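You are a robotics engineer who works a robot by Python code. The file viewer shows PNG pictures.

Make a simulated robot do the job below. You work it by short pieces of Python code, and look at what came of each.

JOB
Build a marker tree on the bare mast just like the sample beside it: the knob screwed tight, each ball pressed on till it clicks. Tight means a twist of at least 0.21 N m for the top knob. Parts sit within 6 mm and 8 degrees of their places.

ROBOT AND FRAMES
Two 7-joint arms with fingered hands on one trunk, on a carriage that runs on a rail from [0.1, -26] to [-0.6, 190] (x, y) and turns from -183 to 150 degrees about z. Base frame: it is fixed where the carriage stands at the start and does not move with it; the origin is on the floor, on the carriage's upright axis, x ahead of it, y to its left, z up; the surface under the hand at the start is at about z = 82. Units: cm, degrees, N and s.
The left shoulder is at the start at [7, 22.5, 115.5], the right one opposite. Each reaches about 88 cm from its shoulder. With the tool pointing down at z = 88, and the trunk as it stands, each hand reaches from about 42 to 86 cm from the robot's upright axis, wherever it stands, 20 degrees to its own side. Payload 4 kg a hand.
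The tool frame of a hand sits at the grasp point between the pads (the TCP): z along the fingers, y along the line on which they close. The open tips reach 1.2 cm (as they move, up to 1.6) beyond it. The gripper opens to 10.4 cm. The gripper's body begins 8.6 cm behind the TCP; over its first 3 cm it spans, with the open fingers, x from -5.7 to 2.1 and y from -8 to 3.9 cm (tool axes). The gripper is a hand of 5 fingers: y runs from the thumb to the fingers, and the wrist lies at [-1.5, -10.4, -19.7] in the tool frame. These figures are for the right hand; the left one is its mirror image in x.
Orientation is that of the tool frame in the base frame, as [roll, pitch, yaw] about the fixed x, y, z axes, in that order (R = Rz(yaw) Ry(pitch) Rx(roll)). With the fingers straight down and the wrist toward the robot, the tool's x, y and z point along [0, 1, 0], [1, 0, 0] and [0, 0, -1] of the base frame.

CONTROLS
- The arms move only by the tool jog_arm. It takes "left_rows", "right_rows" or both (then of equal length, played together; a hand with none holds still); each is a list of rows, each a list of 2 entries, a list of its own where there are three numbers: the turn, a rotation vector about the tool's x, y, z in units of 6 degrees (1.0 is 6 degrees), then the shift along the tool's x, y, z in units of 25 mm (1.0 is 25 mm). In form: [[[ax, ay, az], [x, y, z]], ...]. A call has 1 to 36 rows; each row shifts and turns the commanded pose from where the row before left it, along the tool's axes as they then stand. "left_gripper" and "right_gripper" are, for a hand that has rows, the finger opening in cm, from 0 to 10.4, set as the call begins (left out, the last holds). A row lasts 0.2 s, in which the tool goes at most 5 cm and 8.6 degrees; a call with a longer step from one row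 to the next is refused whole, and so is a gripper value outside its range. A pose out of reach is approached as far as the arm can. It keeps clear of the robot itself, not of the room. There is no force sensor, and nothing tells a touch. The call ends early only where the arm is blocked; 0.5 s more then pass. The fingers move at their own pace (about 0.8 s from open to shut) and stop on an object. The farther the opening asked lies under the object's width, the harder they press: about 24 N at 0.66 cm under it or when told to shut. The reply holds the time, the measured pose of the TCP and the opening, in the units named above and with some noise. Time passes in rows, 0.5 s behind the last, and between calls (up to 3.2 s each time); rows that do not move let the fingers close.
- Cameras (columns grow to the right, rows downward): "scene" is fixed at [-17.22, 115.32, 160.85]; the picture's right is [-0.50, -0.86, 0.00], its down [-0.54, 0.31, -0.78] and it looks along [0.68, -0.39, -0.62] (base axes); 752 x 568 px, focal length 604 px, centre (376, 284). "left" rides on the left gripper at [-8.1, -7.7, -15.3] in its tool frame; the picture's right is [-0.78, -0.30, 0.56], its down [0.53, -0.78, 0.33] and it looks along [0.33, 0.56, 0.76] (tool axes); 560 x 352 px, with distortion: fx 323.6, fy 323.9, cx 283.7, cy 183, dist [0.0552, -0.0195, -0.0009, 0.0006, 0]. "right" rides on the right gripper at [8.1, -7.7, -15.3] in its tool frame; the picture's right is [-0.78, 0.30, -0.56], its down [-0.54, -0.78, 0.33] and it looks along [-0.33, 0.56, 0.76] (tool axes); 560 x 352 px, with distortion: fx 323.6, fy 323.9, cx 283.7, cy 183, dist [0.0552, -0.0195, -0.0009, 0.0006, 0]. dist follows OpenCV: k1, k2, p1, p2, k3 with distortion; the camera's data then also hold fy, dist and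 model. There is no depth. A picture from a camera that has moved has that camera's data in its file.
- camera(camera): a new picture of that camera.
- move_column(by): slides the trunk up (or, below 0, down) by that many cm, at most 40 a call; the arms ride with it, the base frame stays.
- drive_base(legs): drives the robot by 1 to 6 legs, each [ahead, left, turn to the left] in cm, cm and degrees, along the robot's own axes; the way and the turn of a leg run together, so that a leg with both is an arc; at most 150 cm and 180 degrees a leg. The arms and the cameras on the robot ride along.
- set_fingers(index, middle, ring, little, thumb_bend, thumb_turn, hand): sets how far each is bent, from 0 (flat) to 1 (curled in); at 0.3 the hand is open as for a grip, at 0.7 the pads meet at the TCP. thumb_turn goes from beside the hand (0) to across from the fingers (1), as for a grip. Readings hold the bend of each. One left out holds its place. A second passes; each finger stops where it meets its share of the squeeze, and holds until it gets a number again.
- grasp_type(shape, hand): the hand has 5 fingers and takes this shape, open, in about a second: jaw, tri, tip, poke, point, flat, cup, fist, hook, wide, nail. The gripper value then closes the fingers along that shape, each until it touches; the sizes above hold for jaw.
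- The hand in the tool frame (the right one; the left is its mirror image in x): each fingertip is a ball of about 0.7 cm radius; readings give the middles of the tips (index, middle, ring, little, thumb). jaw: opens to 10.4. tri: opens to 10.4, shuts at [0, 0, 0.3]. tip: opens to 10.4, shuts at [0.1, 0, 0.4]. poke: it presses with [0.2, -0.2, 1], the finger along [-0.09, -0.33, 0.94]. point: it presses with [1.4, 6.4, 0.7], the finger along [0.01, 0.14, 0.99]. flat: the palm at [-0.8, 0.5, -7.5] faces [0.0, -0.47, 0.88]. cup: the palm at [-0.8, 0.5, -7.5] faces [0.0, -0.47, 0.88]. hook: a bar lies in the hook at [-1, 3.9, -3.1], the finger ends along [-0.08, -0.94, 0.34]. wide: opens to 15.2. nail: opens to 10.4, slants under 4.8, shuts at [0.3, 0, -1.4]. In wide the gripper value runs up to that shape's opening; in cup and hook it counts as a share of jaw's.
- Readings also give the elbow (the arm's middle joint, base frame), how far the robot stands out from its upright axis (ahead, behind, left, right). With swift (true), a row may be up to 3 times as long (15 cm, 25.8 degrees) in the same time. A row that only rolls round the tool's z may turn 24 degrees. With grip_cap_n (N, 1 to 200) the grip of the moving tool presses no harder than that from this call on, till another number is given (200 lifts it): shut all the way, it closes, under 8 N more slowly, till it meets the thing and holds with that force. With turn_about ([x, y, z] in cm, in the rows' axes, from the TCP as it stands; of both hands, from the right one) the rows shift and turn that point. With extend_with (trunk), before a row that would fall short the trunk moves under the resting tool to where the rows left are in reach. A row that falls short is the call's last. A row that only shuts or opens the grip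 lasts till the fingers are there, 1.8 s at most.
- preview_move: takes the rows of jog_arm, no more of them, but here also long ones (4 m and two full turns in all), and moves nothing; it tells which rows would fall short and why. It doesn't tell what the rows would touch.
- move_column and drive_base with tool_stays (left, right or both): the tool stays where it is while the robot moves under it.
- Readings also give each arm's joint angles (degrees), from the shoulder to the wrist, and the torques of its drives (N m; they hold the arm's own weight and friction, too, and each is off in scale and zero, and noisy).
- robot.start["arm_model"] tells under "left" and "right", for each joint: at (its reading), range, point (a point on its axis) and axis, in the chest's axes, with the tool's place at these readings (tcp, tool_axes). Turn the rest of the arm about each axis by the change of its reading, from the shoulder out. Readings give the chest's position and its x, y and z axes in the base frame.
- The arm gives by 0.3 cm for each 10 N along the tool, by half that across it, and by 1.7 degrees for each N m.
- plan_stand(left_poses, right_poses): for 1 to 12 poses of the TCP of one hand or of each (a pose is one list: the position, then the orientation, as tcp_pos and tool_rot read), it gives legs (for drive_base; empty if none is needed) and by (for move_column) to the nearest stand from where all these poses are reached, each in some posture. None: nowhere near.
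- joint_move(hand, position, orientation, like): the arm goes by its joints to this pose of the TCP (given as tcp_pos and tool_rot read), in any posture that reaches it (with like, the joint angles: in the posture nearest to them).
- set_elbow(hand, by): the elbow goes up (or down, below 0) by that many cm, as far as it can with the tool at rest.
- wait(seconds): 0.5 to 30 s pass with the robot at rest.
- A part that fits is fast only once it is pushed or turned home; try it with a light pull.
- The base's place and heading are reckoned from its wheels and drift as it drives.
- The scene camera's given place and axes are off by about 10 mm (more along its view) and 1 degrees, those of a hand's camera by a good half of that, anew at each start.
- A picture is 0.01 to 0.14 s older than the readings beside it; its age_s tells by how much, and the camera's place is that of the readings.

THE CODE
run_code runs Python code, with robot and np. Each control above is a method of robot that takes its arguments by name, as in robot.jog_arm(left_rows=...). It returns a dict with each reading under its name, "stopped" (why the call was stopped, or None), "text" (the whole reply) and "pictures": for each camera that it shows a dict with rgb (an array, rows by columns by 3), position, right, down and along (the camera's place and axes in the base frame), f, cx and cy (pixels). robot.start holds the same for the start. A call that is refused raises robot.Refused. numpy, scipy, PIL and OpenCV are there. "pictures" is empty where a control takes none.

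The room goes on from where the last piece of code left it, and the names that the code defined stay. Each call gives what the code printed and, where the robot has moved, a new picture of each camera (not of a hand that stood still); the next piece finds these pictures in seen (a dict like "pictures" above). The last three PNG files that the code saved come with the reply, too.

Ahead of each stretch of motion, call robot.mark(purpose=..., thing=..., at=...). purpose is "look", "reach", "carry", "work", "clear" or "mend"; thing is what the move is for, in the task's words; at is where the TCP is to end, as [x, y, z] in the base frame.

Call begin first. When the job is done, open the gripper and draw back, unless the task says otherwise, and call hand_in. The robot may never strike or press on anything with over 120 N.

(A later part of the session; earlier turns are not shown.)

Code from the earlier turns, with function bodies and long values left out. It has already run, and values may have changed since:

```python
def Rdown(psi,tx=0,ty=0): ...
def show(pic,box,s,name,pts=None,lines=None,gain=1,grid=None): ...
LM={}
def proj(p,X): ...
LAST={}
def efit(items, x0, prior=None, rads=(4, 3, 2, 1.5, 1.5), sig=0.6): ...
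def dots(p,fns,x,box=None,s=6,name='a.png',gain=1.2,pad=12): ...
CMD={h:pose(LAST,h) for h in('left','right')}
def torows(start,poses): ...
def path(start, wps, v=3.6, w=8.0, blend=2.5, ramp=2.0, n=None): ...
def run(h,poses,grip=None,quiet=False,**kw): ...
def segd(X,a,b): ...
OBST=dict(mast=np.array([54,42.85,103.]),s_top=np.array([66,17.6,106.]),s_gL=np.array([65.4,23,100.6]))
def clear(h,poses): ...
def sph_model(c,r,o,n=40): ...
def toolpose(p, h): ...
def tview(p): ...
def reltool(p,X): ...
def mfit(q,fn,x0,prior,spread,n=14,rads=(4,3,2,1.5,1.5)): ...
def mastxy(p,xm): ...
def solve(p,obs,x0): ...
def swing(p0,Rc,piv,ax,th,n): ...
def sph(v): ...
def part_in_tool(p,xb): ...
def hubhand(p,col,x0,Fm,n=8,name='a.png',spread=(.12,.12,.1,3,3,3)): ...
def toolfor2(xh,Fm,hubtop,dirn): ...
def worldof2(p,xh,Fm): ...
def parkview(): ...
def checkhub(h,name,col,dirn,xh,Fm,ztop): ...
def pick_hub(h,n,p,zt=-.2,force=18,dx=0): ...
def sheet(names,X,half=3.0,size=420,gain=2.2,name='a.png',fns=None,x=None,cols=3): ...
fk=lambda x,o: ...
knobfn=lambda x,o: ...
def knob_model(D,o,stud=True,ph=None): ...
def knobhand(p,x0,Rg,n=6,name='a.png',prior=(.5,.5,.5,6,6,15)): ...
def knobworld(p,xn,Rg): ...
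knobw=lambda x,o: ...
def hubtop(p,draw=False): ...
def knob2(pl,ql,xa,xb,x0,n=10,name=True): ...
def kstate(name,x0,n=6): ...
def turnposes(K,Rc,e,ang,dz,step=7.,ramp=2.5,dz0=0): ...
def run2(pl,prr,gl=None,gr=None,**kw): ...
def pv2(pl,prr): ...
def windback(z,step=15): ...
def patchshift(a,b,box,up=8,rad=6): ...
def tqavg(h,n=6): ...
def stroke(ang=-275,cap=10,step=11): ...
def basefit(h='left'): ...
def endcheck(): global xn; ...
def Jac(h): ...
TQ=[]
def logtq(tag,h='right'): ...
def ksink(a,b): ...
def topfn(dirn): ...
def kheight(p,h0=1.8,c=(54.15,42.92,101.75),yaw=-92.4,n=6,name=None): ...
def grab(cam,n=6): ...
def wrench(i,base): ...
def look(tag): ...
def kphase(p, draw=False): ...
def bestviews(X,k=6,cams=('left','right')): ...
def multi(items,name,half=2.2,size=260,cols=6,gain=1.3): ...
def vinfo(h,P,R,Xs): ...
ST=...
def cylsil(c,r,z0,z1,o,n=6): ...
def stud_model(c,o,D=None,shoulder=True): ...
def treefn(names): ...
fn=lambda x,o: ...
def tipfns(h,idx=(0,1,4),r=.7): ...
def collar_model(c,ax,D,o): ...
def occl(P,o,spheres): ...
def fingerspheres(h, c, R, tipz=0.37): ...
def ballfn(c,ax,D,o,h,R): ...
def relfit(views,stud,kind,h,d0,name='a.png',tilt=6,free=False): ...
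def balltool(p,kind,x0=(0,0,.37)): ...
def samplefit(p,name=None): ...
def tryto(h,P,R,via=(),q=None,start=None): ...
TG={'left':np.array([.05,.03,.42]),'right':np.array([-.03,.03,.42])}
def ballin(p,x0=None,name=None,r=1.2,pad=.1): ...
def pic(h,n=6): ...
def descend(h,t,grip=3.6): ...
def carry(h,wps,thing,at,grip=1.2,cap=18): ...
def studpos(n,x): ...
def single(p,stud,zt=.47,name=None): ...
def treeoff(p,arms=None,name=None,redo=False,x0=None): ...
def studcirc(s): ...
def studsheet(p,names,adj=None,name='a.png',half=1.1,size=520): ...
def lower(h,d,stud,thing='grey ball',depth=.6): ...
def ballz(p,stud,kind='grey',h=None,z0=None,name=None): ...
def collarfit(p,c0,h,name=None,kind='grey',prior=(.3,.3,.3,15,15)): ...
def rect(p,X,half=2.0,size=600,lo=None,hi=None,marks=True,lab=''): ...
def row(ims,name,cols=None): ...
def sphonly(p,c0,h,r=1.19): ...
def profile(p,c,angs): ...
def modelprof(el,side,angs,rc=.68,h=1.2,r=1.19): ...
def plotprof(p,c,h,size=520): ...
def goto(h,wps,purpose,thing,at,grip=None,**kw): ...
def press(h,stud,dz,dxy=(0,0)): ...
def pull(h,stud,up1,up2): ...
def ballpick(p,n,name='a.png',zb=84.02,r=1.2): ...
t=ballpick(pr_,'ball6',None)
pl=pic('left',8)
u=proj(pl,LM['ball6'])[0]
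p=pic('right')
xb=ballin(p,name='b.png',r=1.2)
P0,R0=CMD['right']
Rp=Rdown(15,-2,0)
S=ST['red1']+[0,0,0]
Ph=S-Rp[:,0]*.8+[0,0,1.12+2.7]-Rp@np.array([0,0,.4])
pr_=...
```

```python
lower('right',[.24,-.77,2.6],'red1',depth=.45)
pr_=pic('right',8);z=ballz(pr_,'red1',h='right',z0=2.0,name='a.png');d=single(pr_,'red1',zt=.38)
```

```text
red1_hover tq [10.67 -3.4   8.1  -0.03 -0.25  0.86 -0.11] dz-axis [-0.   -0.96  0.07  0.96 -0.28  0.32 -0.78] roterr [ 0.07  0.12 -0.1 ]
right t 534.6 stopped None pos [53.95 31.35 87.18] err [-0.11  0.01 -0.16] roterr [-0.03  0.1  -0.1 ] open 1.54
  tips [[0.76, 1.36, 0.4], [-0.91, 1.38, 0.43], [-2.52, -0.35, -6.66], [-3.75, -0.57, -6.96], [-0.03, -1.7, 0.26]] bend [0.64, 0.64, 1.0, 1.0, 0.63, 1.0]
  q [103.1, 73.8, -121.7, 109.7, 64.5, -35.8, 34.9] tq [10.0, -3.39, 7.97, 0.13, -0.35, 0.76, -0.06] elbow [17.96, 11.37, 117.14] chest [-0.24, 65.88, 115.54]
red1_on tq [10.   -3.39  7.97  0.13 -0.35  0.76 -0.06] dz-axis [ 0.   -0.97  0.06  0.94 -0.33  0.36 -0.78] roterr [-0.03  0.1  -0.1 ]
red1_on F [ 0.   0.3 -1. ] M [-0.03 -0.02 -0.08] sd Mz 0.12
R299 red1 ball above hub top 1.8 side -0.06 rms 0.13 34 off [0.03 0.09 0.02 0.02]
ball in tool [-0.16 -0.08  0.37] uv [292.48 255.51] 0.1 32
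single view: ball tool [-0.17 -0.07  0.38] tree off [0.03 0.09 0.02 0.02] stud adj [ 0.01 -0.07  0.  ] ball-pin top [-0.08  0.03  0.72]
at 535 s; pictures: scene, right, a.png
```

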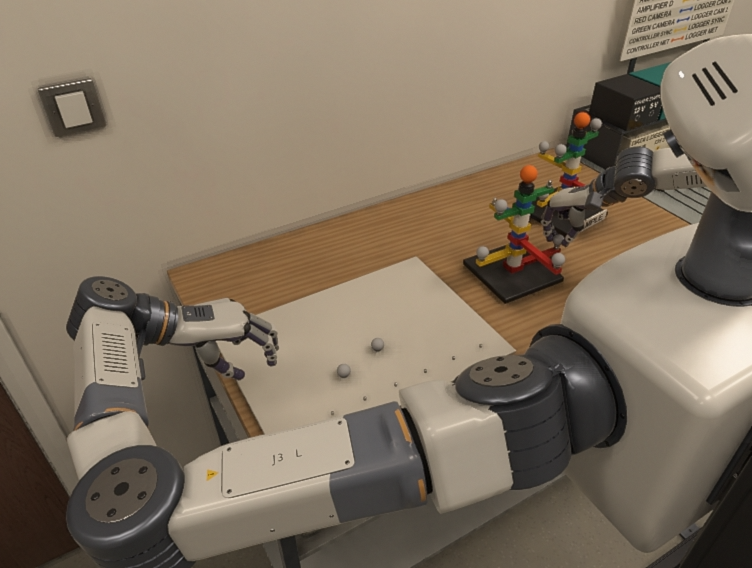

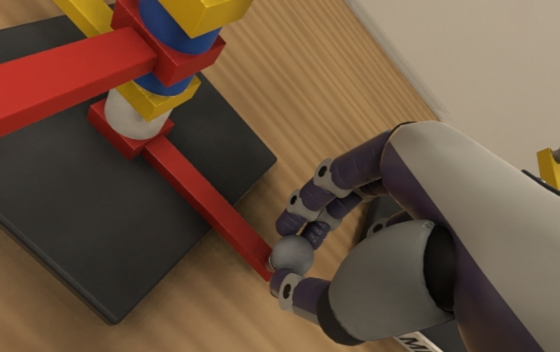

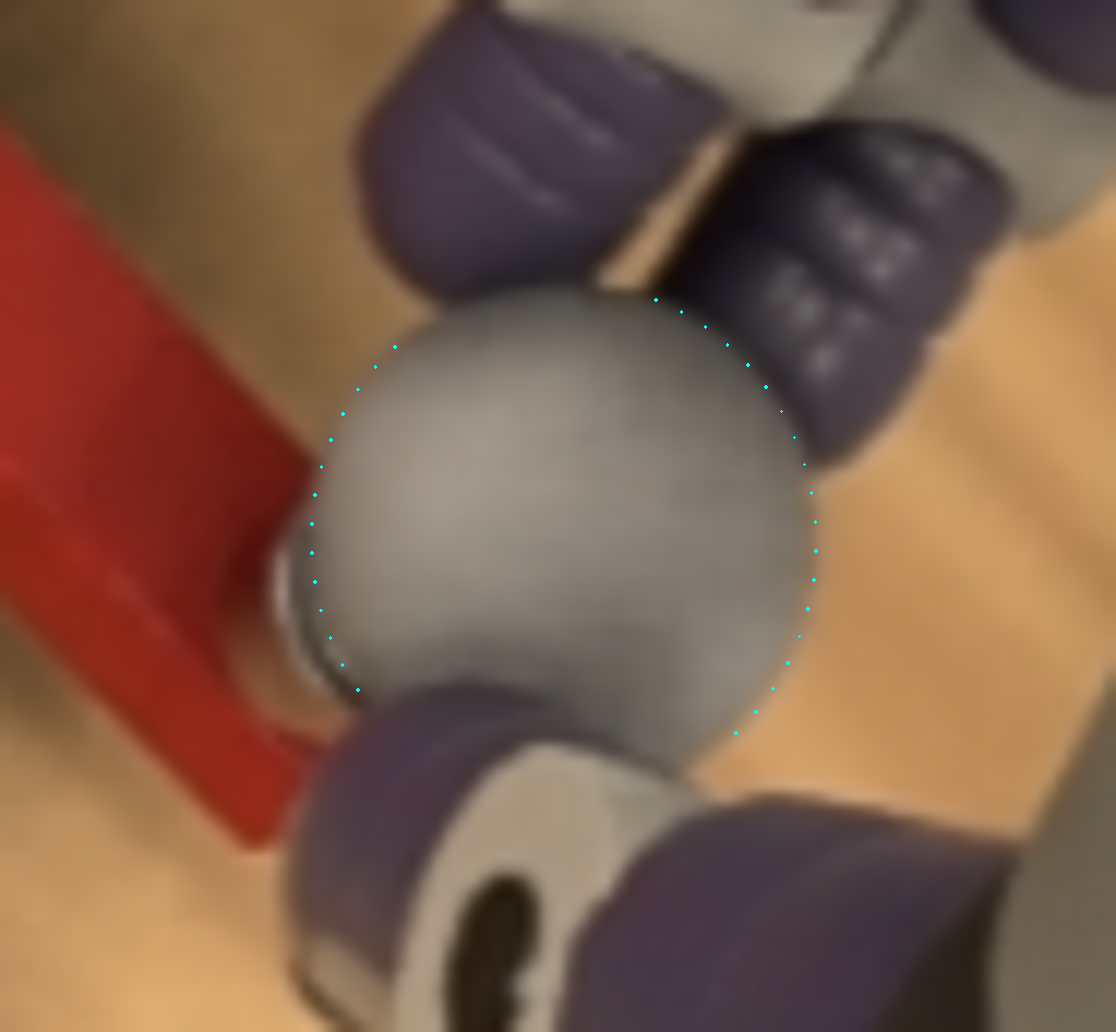

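```python
P0,R0=CMD['right'];run('right',path(CMD['right'],[(P0+[.03,0,-.4],R0,.1)],ramp=1),quiet=True)
press('right','red1',.04+1.08)
pr_=pic('right',8);z=ballz(pr_,'red1',h='right',z0=1.4,name='a.png');ballin(pr_,r=1.2)
```

```text
right t 536.9 stopped None pos [54.09 31.62 86.69] err [0.   0.28 0.87] roterr [-0.09 -0.44 -0.1 ] open 1.55
  tips [[0.81, 1.02, 0.33], [-0.97, 1.28, 0.28], [-2.47, -0.45, -6.49], [-3.75, -0.57, -6.96], [-0.15, -1.59, 0.21]] bend [0.67, 0.66, 1.0, 1.0, 0.62, 1.0]
  q [101.7, 73.2, -121.5, 109.2, 62.9, -34.8, 36.0] tq [3.78, -4.05, 2.38, -0.29, 0.05, -0.12, -0.15] elbow [18.29, 11.24, 117.08] chest [-0.43, 65.85, 115.7]
red1_press tq [ 3.78 -4.05  2.38 -0.29  0.05 -0.12 -0.15] dz-axis [ 0.   -0.98  0.06  0.94 -0.35  0.38 -0.77] roterr [-0.09 -0.44 -0.1 ]
red1_press F [  3.1   1.4 -15.7] M [ 0.01  0.01 -0.02] sd Mz 0.12
R300 red1 ball above hub top 1.447 side -0.05 rms 0.18 31 off [ 0.04 -0.09 -0.13 -0.07]
ball in tool [-0.26 -0.1   0.16] uv [295.78 256.16] 0.19 30
at 537 s; pictures: scene, right, a.png
```

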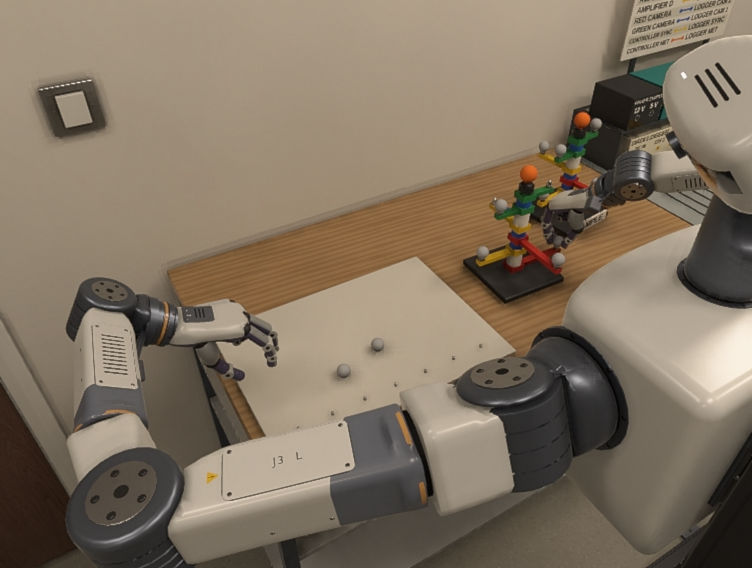

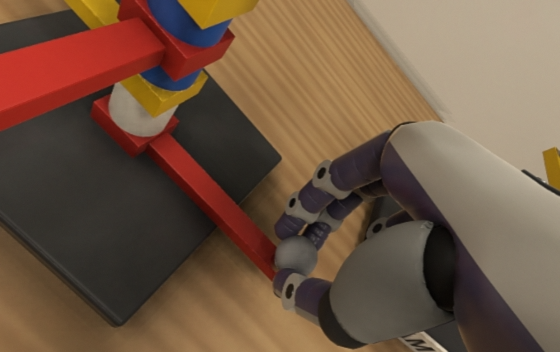

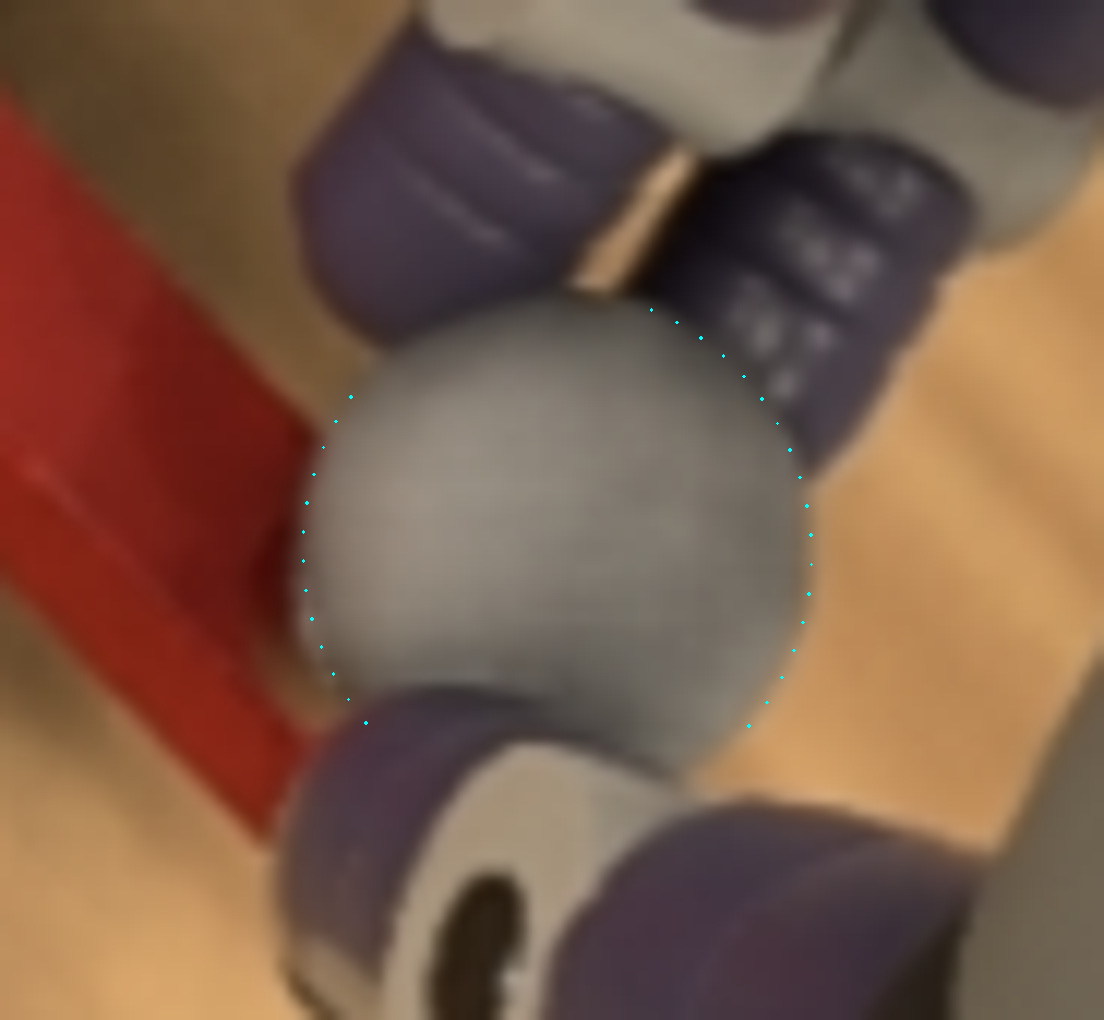

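```python
press('right','red1',.32)
p1=pic('right',6);ballz(p1,'red1',h='right',z0=1.4);ballin(p1,r=1.2,x0=[-.25,-.1,.1])
pull('right','red1',1.15,1.62)
pr_=pic('right',8);z=ballz(pr_,'red1',h='right',z0=1.45,name='a.png');ballin(pr_,r=1.2,x0=[-.2,-.1,.35])
```

```text
right t 537.9 stopped None pos [54.09 31.61 86.67] err [0.   0.27 1.17] roterr [-0.19 -0.46 -0.1 ] open 1.45
  tips [[0.84, 1.09, 0.31], [-0.89, 1.34, 0.29], [-2.47, -0.45, -6.49], [-3.75, -0.57, -6.96], [-0.15, -1.59, 0.21]] bend [0.67, 0.66, 1.0, 1.0, 0.62, 1.0]
  q [101.6, 73.3, -121.4, 109.2, 62.7, -34.6, 36.1] tq [1.83, -3.5, 0.84, -0.1, 0.06, -0.31, -0.15] elbow [18.42, 11.1, 116.95] chest [-0.48, 65.87, 115.7]
red1_press tq [ 1.83 -3.5   0.84 -0.1   0.06 -0.31 -0.15] dz-axis [ 0.   -0.98  0.06  0.94 -0.34  0.38 -0.77] roterr [-0.19 -0.46 -0.1 ]
red1_press F [  2.7   1.5 -19.2] M [ 0.05 -0.05 -0.03] sd Mz 0.12
R301 red1 ball above hub top 1.44 side -0.04 rms 0.19 31 off [-0.12 -0.11 -0.01 -0.07]
ball in tool [-0.22 -0.15  0.08] uv [295.88 256.29] 0.17 30
red1_neutral tq [ 8.35 -3.31  6.81 -0.52 -0.39  0.55 -0.07] dz-axis [ 0.   -0.98  0.06  0.94 -0.34  0.36 -0.78] roterr [-0.1  -0.03  0.  ]
red1_neutral F [ 1.9 -0.1 -4.8] M [ 0.   -0.01 -0.07] sd Mz 0.12
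right t 540.2 stopped None pos [54.12 31.51 86.88] err [ 0.03  0.17 -0.24] roterr [-0.03  0.1  -0.1 ] open 1.45
  tips [[0.82, 1.3, 0.41], [-0.96, 1.51, 0.36], [-2.48, -0.55, -6.39], [-3.63, -0.77, -6.93], [-0.12, -1.7, 0.25]] bend [0.65, 0.64, 1.0, 1.0, 0.63, 1.0]
  q [102.1, 73.7, -121.0, 109.5, 64.3, -35.6, 34.8] tq [11.38, -2.38, 8.76, -1.32, -0.75, 0.55, -0.11] elbow [17.96, 11.24, 117.03] chest [-0.36, 65.84, 115.7]
red1_pull tq [11.38 -2.38  8.76 -1.32 -0.75  0.55 -0.11] dz-axis [ 0.   -0.98  0.06  0.94 -0.33  0.36 -0.78] roterr [-0.03  0.1  -0.1 ]
red1_pull F [ 0.7 -2.7  1.9] M [-0.02 -0.   -0.09] sd Mz 0.12
R302 red1 ball above hub top 1.444 side -0.06 rms 0.17 35 off [ 0.03 -0.14 -0.02 -0.09]
ball in tool [-0.17 -0.09  0.39] uv [292.37 255.83] 0.14 32
at 540 s; pictures: scene, a.png
```

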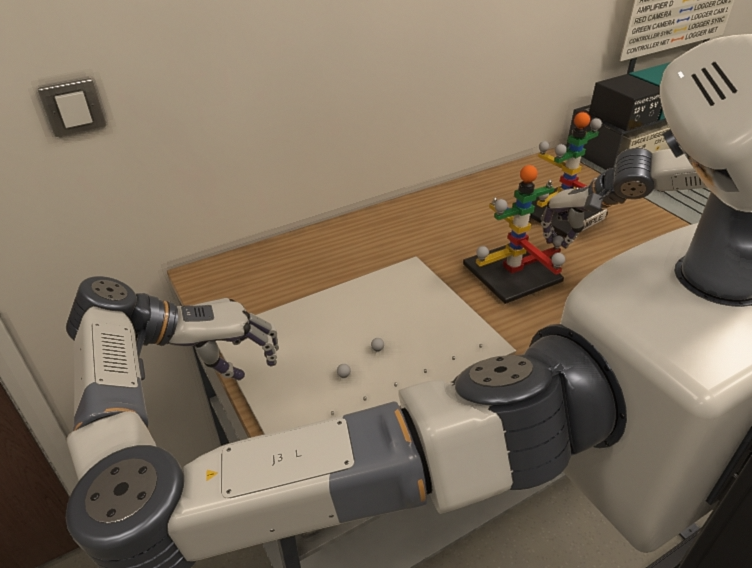

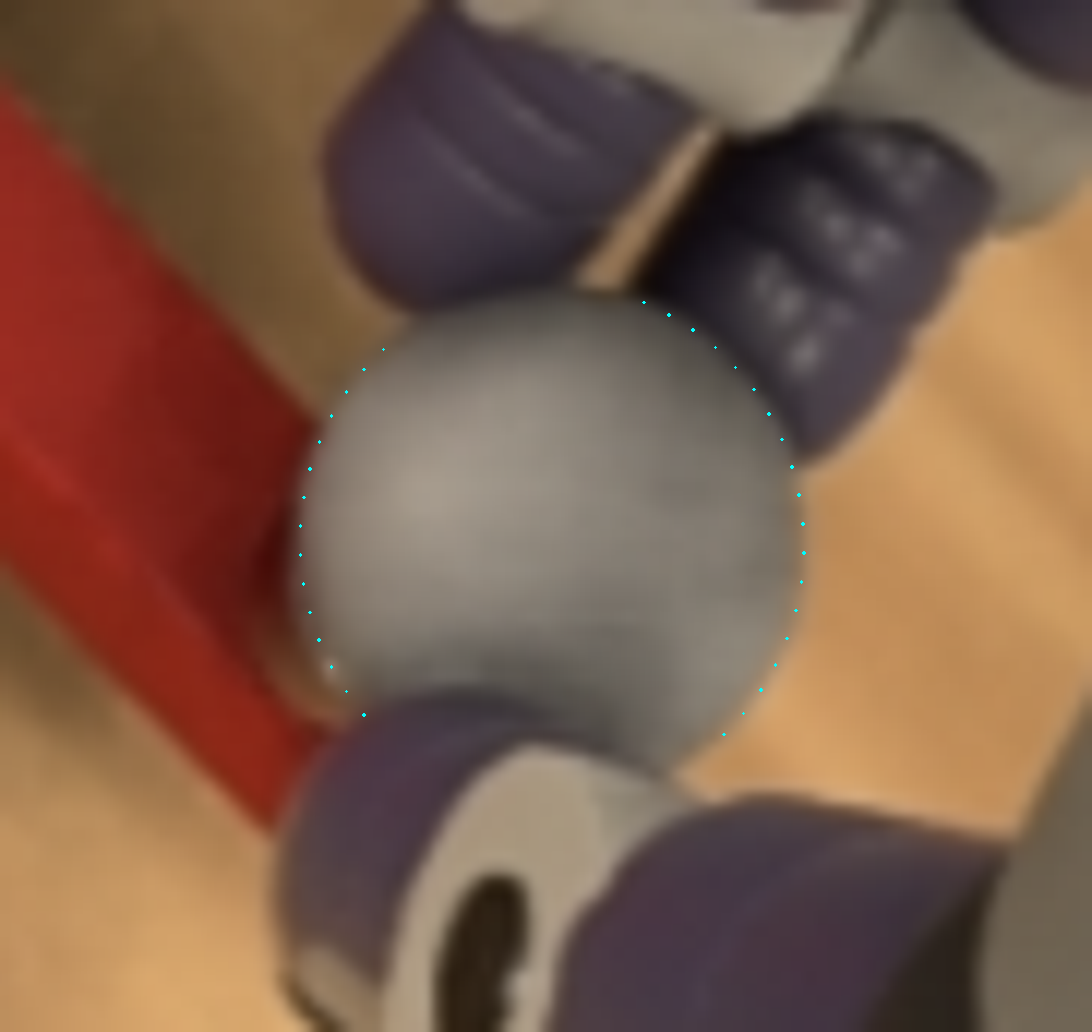

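```python
def more(h,stud,dz=.2):
    P0,R0=CMD[h];ib=[i for i,t in enumerate(TQ) if t[0] in(stud+'_hover',stud+'_on')]
    run(h,path(CMD[h],[(P0+[0,0,dz],R0,.06)],ramp=1));logtq(stud+'_pull2',h);wrench(len(TQ)-1,ib)
more('right','red1',.22)
pr_=pic('right',8);z=ballz(pr_,'red1',h='right',z0=1.5,name='a.png');ballin(pr_,r=1.2,x0=[-.15,-.1,.55])
```

```text
right t 541.2 stopped None pos [54.05 31.33 87.19] err [-0.04 -0.01 -0.15] roterr [-0.07 -0.12 -0.2 ] open 1.46
  tips [[0.82, 1.3, 0.41], [-0.91, 1.47, 0.42], [-2.37, -0.63, -6.17], [-3.78, -0.7, -6.67], [-0.12, -1.7, 0.25]] bend [0.65, 0.65, 0.99, 1.0, 0.63, 1.0]
  q [102.3, 73.8, -120.7, 109.6, 64.5, -36.1, 34.7] tq [11.4, -1.76, 8.81, -0.16, -0.38, 0.65, -0.16] elbow [17.96, 11.24, 117.03] chest [-0.36, 65.82, 115.7]
red1_pull2 tq [11.4  -1.76  8.81 -0.16 -0.38  0.65 -0.16] dz-axis [ 0.   -0.98  0.06  0.94 -0.32  0.36 -0.78] roterr [-0.07 -0.12 -0.2 ]
red1_pull2 F [-3.2 -2.5  4.4] M [ 0.05 -0.03  0.05] sd Mz 0.12
R303 red1 ball above hub top 1.43 side -0.03 rms 0.12 36 off [-0.04  0.01  0.06 -0.21]
ball in tool [-0.12 -0.16  0.67] uv [288.54 257.37] 0.09 31
at 541 s; pictures: scene, right, a.png
```

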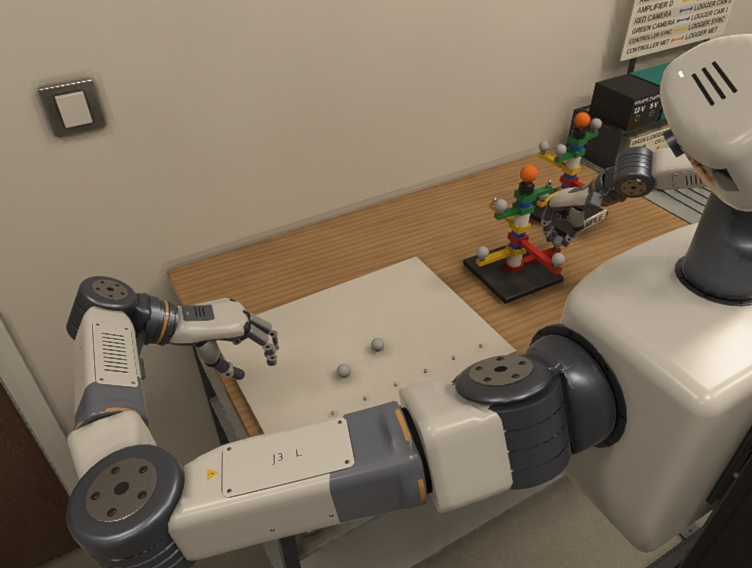

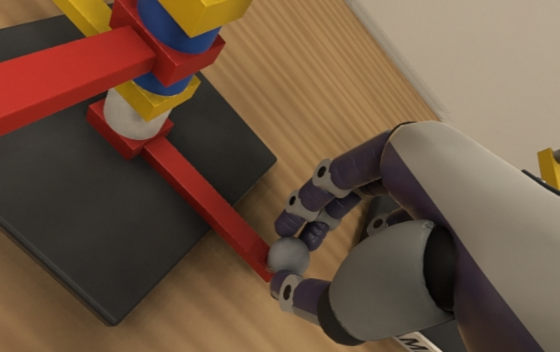

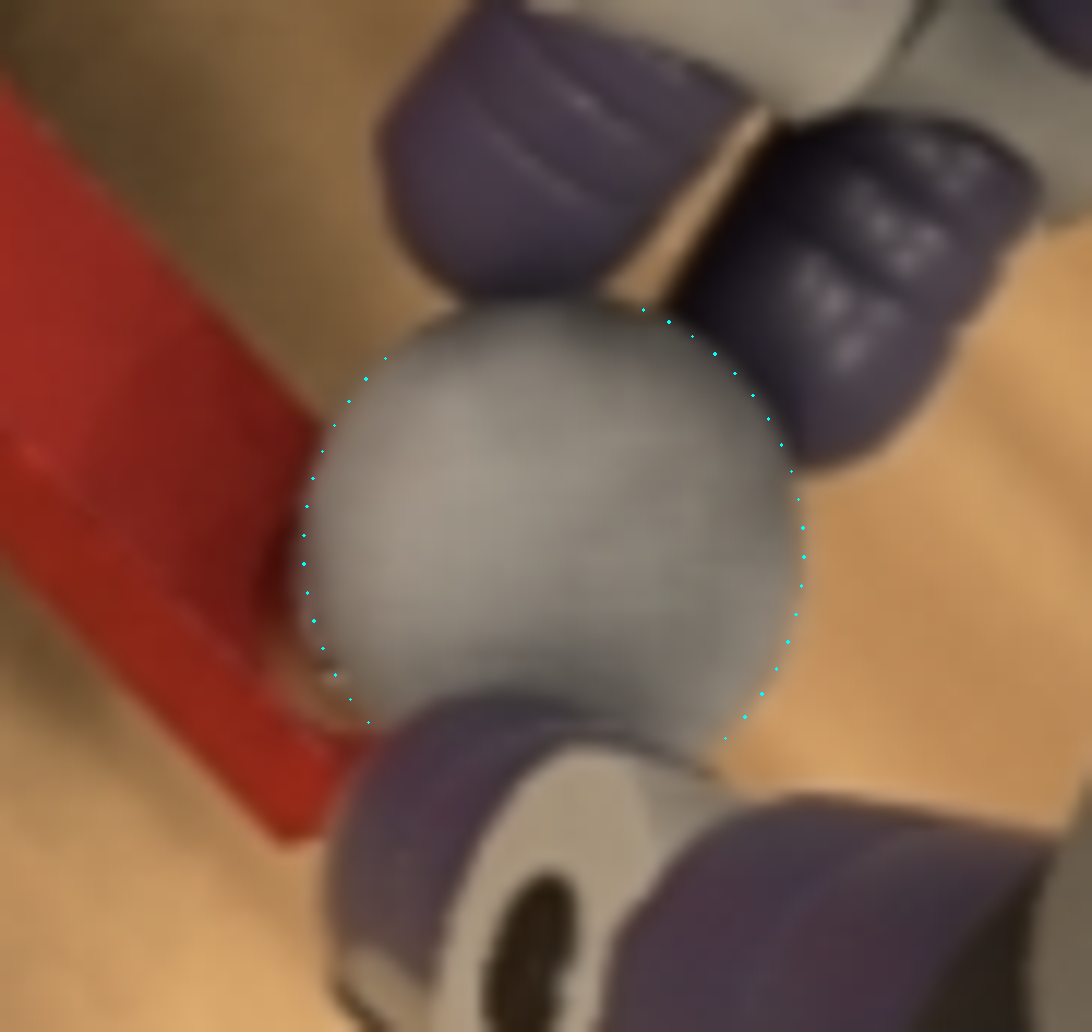

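```python
P0,R0=CMD['right']
robot.mark(purpose='clear',thing='grey ball',at=[54,31,90.5])
run('right',[CMD['right']],grip=3.5,quiet=True)
Rg=Rdown(68,-2,0);Ph=LM['ball1']+[0,.1,4.9]
ok=goto('right',[(P0+[0,-.3,3],R0,.45),((48,31.3,96.5),Rdown(20,-2,0)),((41.5,45,101),Rdown(38,-2,0)),((46.5,71,95),Rdown(64,-2,0)),(Ph,Rg,.7)],'reach','grey ball',LM['ball1']+[0,0,.4],grip_cap_n=6)
if ok:
    pr_=pic('right',8);t=ballpick(pr_,'ball1')
```

```text
arm axis clearance {'mast': np.float64(16.0), 's_top': np.float64(24.2), 's_gL': np.float64(23.0)} allok True q end [  96.   13. -110.   97.   77.  -34.   25.] elbow [ 40.16  37.81 118.48]
23 every row is in reach
right t 547.5 stopped None pos [49.09 78.46 88.82] err [ 0.22 -0.05 -0.11] roterr [-0.2  0.3 -0.3] open 3.4
  tips [[0.91, 2.44, 0.4], [-0.92, 2.53, 0.36], [-2.52, -0.69, -5.61], [-3.56, -0.75, -6.14], [-0.01, -2.56, 0.25]] bend [0.56, 0.56, 0.95, 0.96, 0.57, 1.0]
  q [96.5, 12.5, -109.7, 96.7, 78.1, -34.3, 25.3] tq [16.15, -0.4, 8.37, -0.56, -0.27, 0.85, -0.06] elbow [40.18, 37.58, 118.18] chest [-0.26, 65.76, 115.32]
ball1 shift, radius [-0.04  0.02  1.21] tool [-0.01 -0.28  4.71] rms 0.2 55 cam tcp [48.89 78.54 88.74]
at 548 s; pictures: scene, right, a.png
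```

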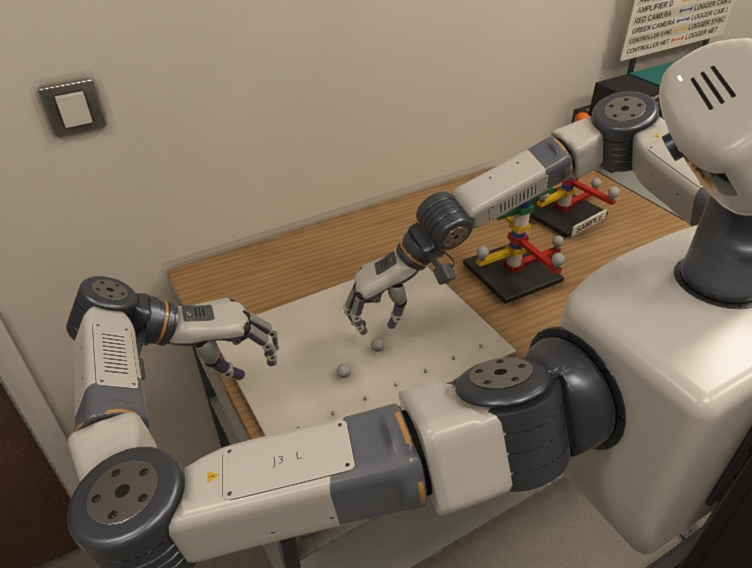

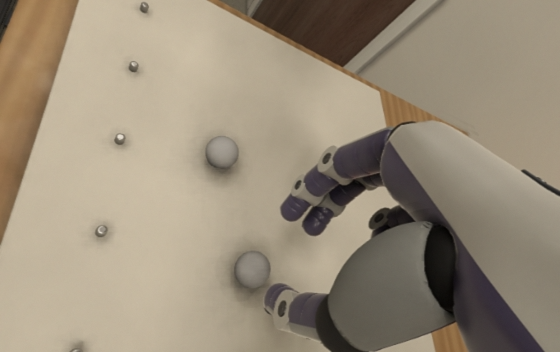

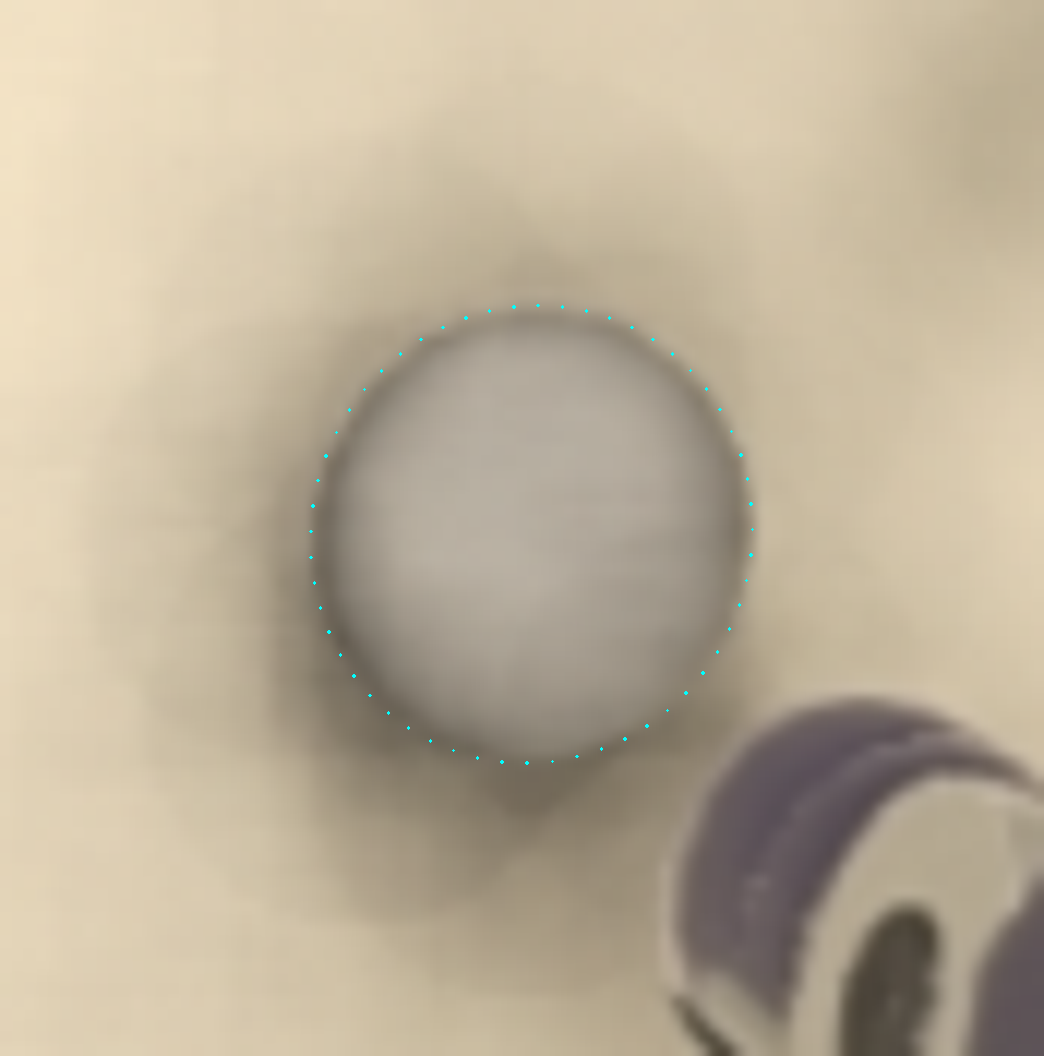

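```python
OBST['g1']=np.array([54.7,48.3,100.4]);TG['right']=np.array([-.1,-.01,.42])
P0,R0=CMD['right'];clear('right',[(P0+R0@(t-TG['right']),R0)])
e=descend('right',t,grip=None)
if e<.11:
    run('right',[CMD['right']],grip=1.2,grip_cap_n=6);p=pic('right');xb=ballin(p,name='b.png',r=1.2)
```

```text
arm axis clearance {'mast': np.float64(14.5), 's_top': np.float64(34.4), 's_gL': np.float64(33.0), 'g1': np.float64(15.6)} allok True q end [  92.   12. -112.   95.   72.  -31.   28.] elbow [ 40.46  38.31 115.95]
to [48.74 78.43 84.63]
right t 548.9 stopped None pos [48.71 78.36 84.44] err [-0.03 -0.07 -0.19] roterr [-0.15  0.17 -0.3 ] open 3.4
  tips [[0.91, 2.44, 0.4], [-0.92, 2.53, 0.36], [-2.52, -0.69, -5.61], [-3.56, -0.75, -6.14], [-0.01, -2.56, 0.25]] bend [0.56, 0.56, 0.95, 0.96, 0.57, 1.0]
  q [92.2, 11.5, -112.4, 95.1, 71.7, -31.4, 28.3] tq [15.64, 0.08, 7.96, -0.1, -0.29, 0.79, -0.01] elbow [40.5, 38.37, 115.89] chest [-0.33, 65.71, 115.44]
ball in tool [-0.17 -0.05  0.51] uv [291.29 255.51] 0.16 55
off across the view [-0.03 -0.07  0.02] 0.07790609041720668
right t 550.3 stopped None pos [48.71 78.34 84.46] err [-0.03 -0.09 -0.17] roterr [-0.15  0.17 -0.3 ] open 1.85
  tips [[0.87, 1.52, 0.38], [-0.75, 1.51, 0.41], [-2.55, -0.68, -5.87], [-3.68, -0.84, -6.43], [0.02, -1.67, 0.29]] bend [0.64, 0.64, 0.98, 0.99, 0.63, 1.0]
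  q [92.2, 11.5, -112.4, 95.1, 71.6, -31.4, 28.4] tq [16.44, -0.56, 8.17, -0.16, -0.15, 0.8, -0.1] elbow [40.5, 38.37, 115.89] chest [-0.34, 65.7, 115.44]
ball in tool [-0.11 -0.06  0.34] uv [292.28 254.74] 0.07 30
at 550 s; pictures: scene, right, a.png, b.png
```

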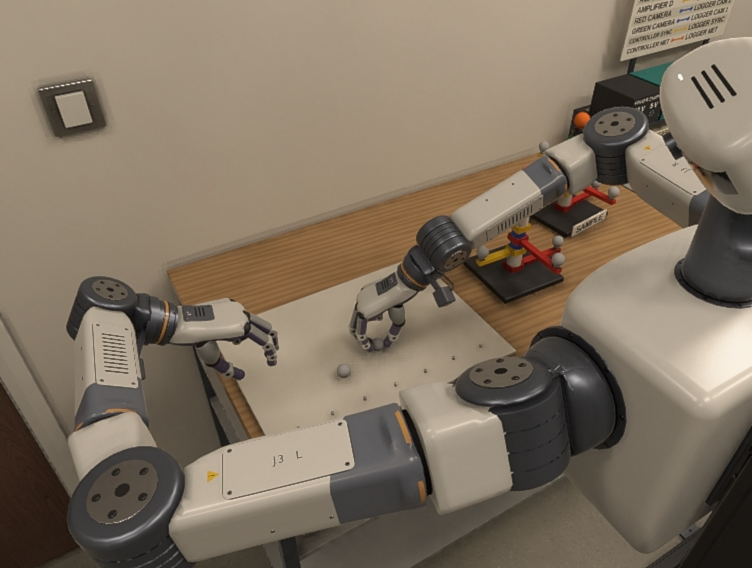

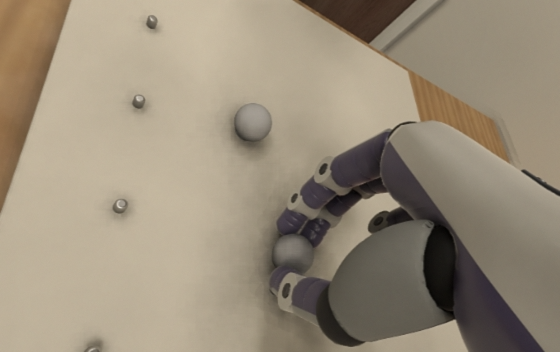

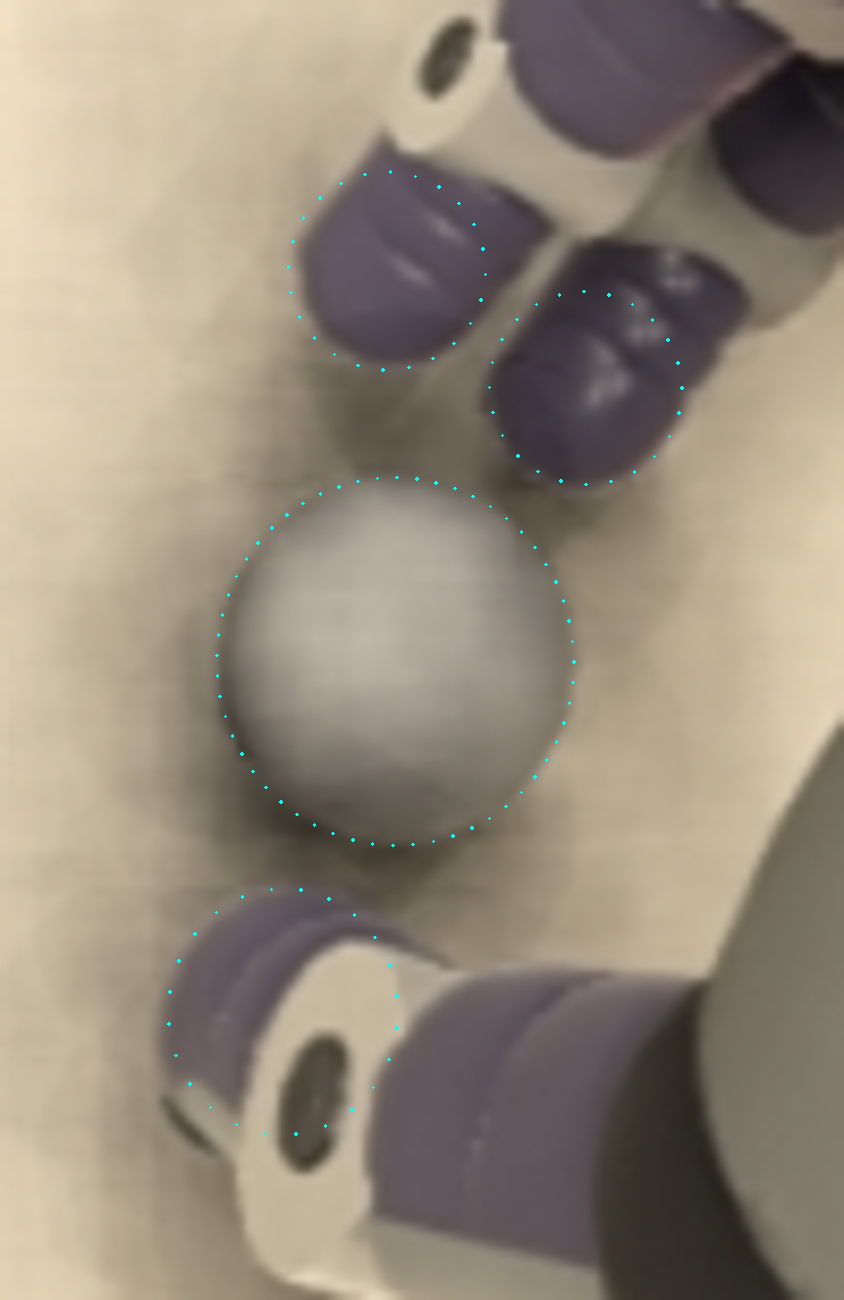

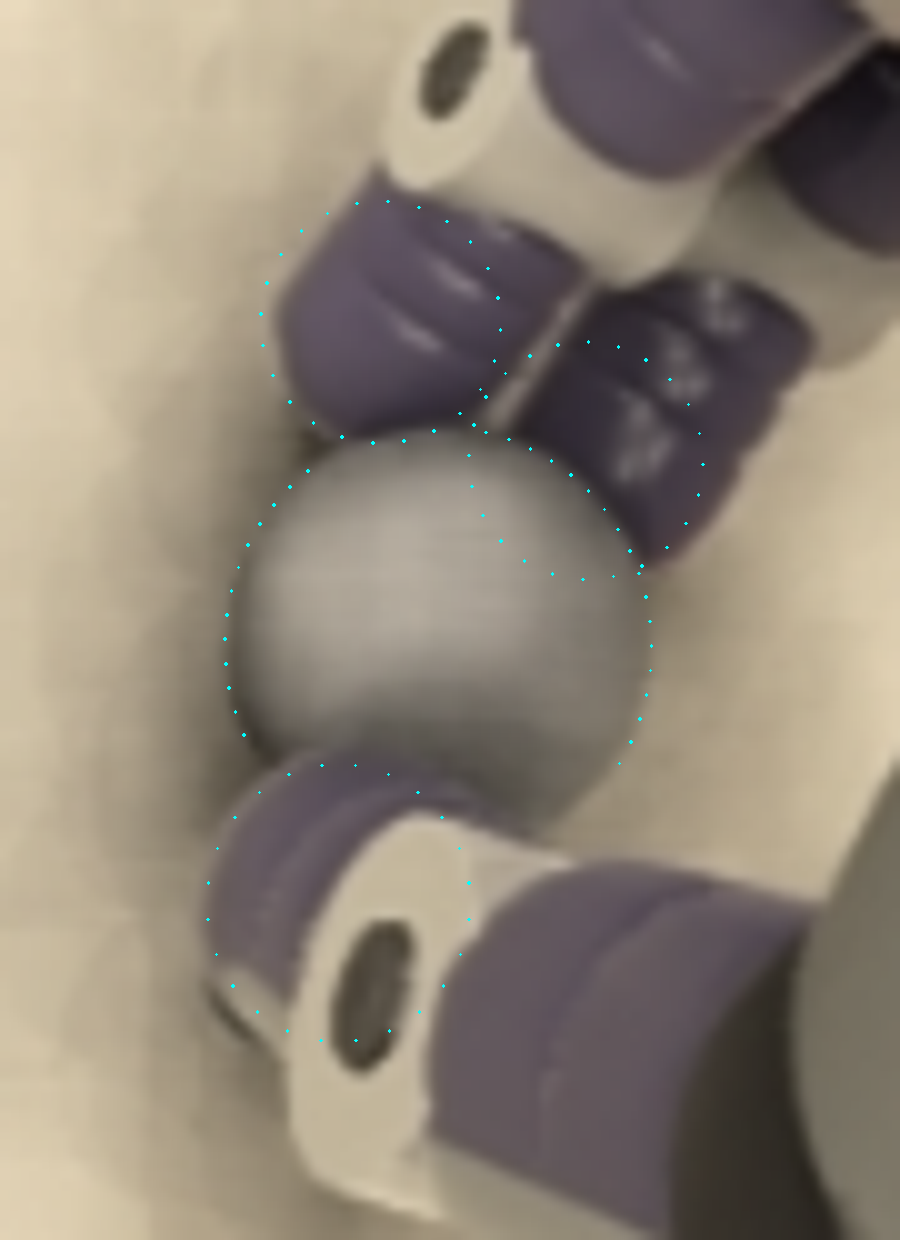

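```python
TREE={'orange':((54.4,42.8,105.63),1.6),'knob':((54.4,42.8,102.6),1.9),'g1':((54.7,48.3,100.35),1.2),'g2':((53.95,37.3,102.3),1.2),'y1':((54.7,51.3,90.55),1.2),'r2':((42.9,43.2,93.35),1.2),'hub':((54.4,42.8,98.3),2.1),'s_or':((66.3,17.7,105.85),1.6),'s_g':((65.7,23.2,100.5),1.2),'s_y':((65.3,26.1,90.6),1.2)}
def handclear(h,poses):
    sx=1 if h=='right' else -1;best={}
    B=[((-2,-3.6,-4.5),(2,4.4,1.1)),((-5.8,-5.4,-8.6),(2.4,5,-4.5)),((-5.8,-8,-13),(2.4,4,-8.6))];C=[((-1.5,-4,-12),(-1.5,-10.4,-19.7),4.5),((-1.5,-8,-17),(8.1,-7.7,-15.3),1.5),((8.1,-7.7,-15.3),(8.6,-8.5,-16.5),3)]
    for i,(P,R) in enumerate(poses):
        for n,(X,r) in TREE.items():
            t=R.T@(np.array(X)-P)*[sx,1,1];ds=[np.linalg.norm(t-np.clip(t,a,b)) for a,b in B]+[segd(t,np.array(a),np.array(b))-rr for a,b,rr in C];k=int(np.argmin(ds));d=ds[k]-r
            if n not in best or d<best[n][0]:best[n]=(round(float(d),1),i,['tips','fingers','body','wrist','bracket','cam'][k])
    print({n:v for n,v in best.items() if v[0]<7})
P0,R0=CMD['right'];Rp=Rdown(80,-2,0);S=ST['yellow2']+[0,0,0]
Ph=S-Rp[:,0]*.8+[0,0,1.12+2.7]-Rp@np.array([-.1,-.05,.42])
W=[(P0+[0,0,2.5],R0,.35),((52,73,99),Rdown(70,-2,0)),((64.5,57,103.5),Rdown(78,-2,0)),(Ph+[.7,2.5,2],Rp),(Ph,Rp,.6)]
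ps=path(CMD['right'],W);clear('right',ps);handclear('right',ps);seat=[(S+[0,0,1.4+.42],Rp)];handclear('right',seat);clear('right',ps+seat);print(robot.preview_move(right_rows=torows(CMD['right'],ps+seat))['text'])
vinfo('right',Ph,Rp,[S+[0,0,1.1]])
```

```text
arm axis clearance {'mast': np.float64(14.6), 's_top': np.float64(18.5), 's_gL': np.float64(19.6), 'g1': np.float64(15.8)} allok True q end [ 93.  44. -90.  65. 125. -73. -63.] elbow [ 32.7   21.25 116.71]
{'orange': (5.1, 15, 'fingers'), 'knob': (4.9, 18, 'fingers'), 'g1': (6.0, 14, 'tips'), 'g2': (5.2, 18, 'fingers'), 'hub': (5.0, 18, 'tips')}
{'orange': (4.4, 0, 'body'), 'knob': (4.1, 0, 'fingers'), 'g1': (5.5, 0, 'fingers'), 'g2': (4.4, 0, 'fingers'), 'hub': (4.3, 0, 'tips')}
arm axis clearance {'mast': np.float64(14.6), 's_top': np.float64(17.2), 's_gL': np.float64(17.7), 'g1': np.float64(15.8)} allok True q end [ 91.  45. -90.  68. 124. -70. -63.] elbow [ 32.2   20.64 115.7 ]
every row is in reach
right fingertips at the last pose, as now bent (base frame): [[62.4, 44.1, 96.1], [64.0, 43.8, 96.1], [65.2, 41.2, 102.3], [66.3, 40.8, 102.9], [62.6, 40.8, 96.1]]
[ 53.9  36.  113.4] [([256.0, 258.0], 21, 58, 36)]
at 550 s; pictures: scene
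```

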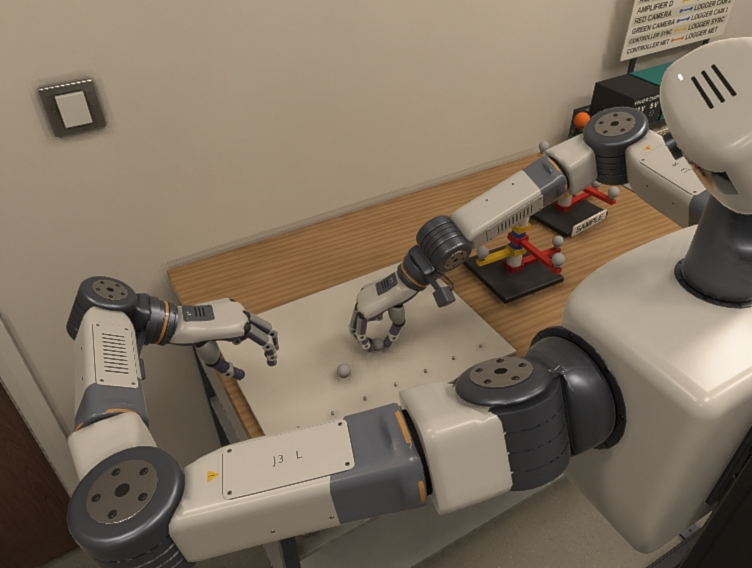

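```python
ok=carry('right',W,'grey ball',S+[0,0,1.8],grip=None,cap=6)
pr_=pic('right',8);d1=single(pr_,'yellow2',zt=.44,name='a.png');print(pr_['treerms']);treeoff(pr_,name='c.png')
```

```text
arm axis clearance {'mast': np.float64(14.6), 's_top': np.float64(18.5), 's_gL': np.float64(19.6), 'g1': np.float64(15.8)} allok True q end [ 93.  44. -90.  65. 125. -73. -63.] elbow [ 32.7   21.25 116.71]
19 every row is in reach
right t 554.5 stopped None pos [63.73 42.46 98.85] err [ 0.13  0.04 -0.16] roterr [ 0.05  0.3  -0.1 ] open 1.75
  tips [[0.85, 1.48, 0.38], [-0.92, 1.48, 0.38], [-2.54, -0.61, -6.3], [-3.64, -0.63, -6.81], [0.02, -1.67, 0.29]] bend [0.64, 0.64, 1.0, 1.0, 0.63, 1.0]
  q [91.1, 43.6, -87.0, 65.1, 123.2, -74.0, -62.0] tq [17.76, -0.93, 7.83, -0.12, 0.56, 0.36, -0.07] elbow [32.69, 21.47, 116.4] chest [-0.1, 65.77, 115.59]
ball in tool [-0.11 -0.1   0.29] uv [292.47 255.13] 0.07 28
single view: ball tool [-0.19 -0.02  0.44] tree off [ 0.02 -0.08 -0.07 -0.07] stud adj [ 0.04 -0.01 -0.  ] ball-pin top [0.82 0.04 2.56]
0.19502059644692116
at 554 s; pictures: scene, right, a.png, c.png
```

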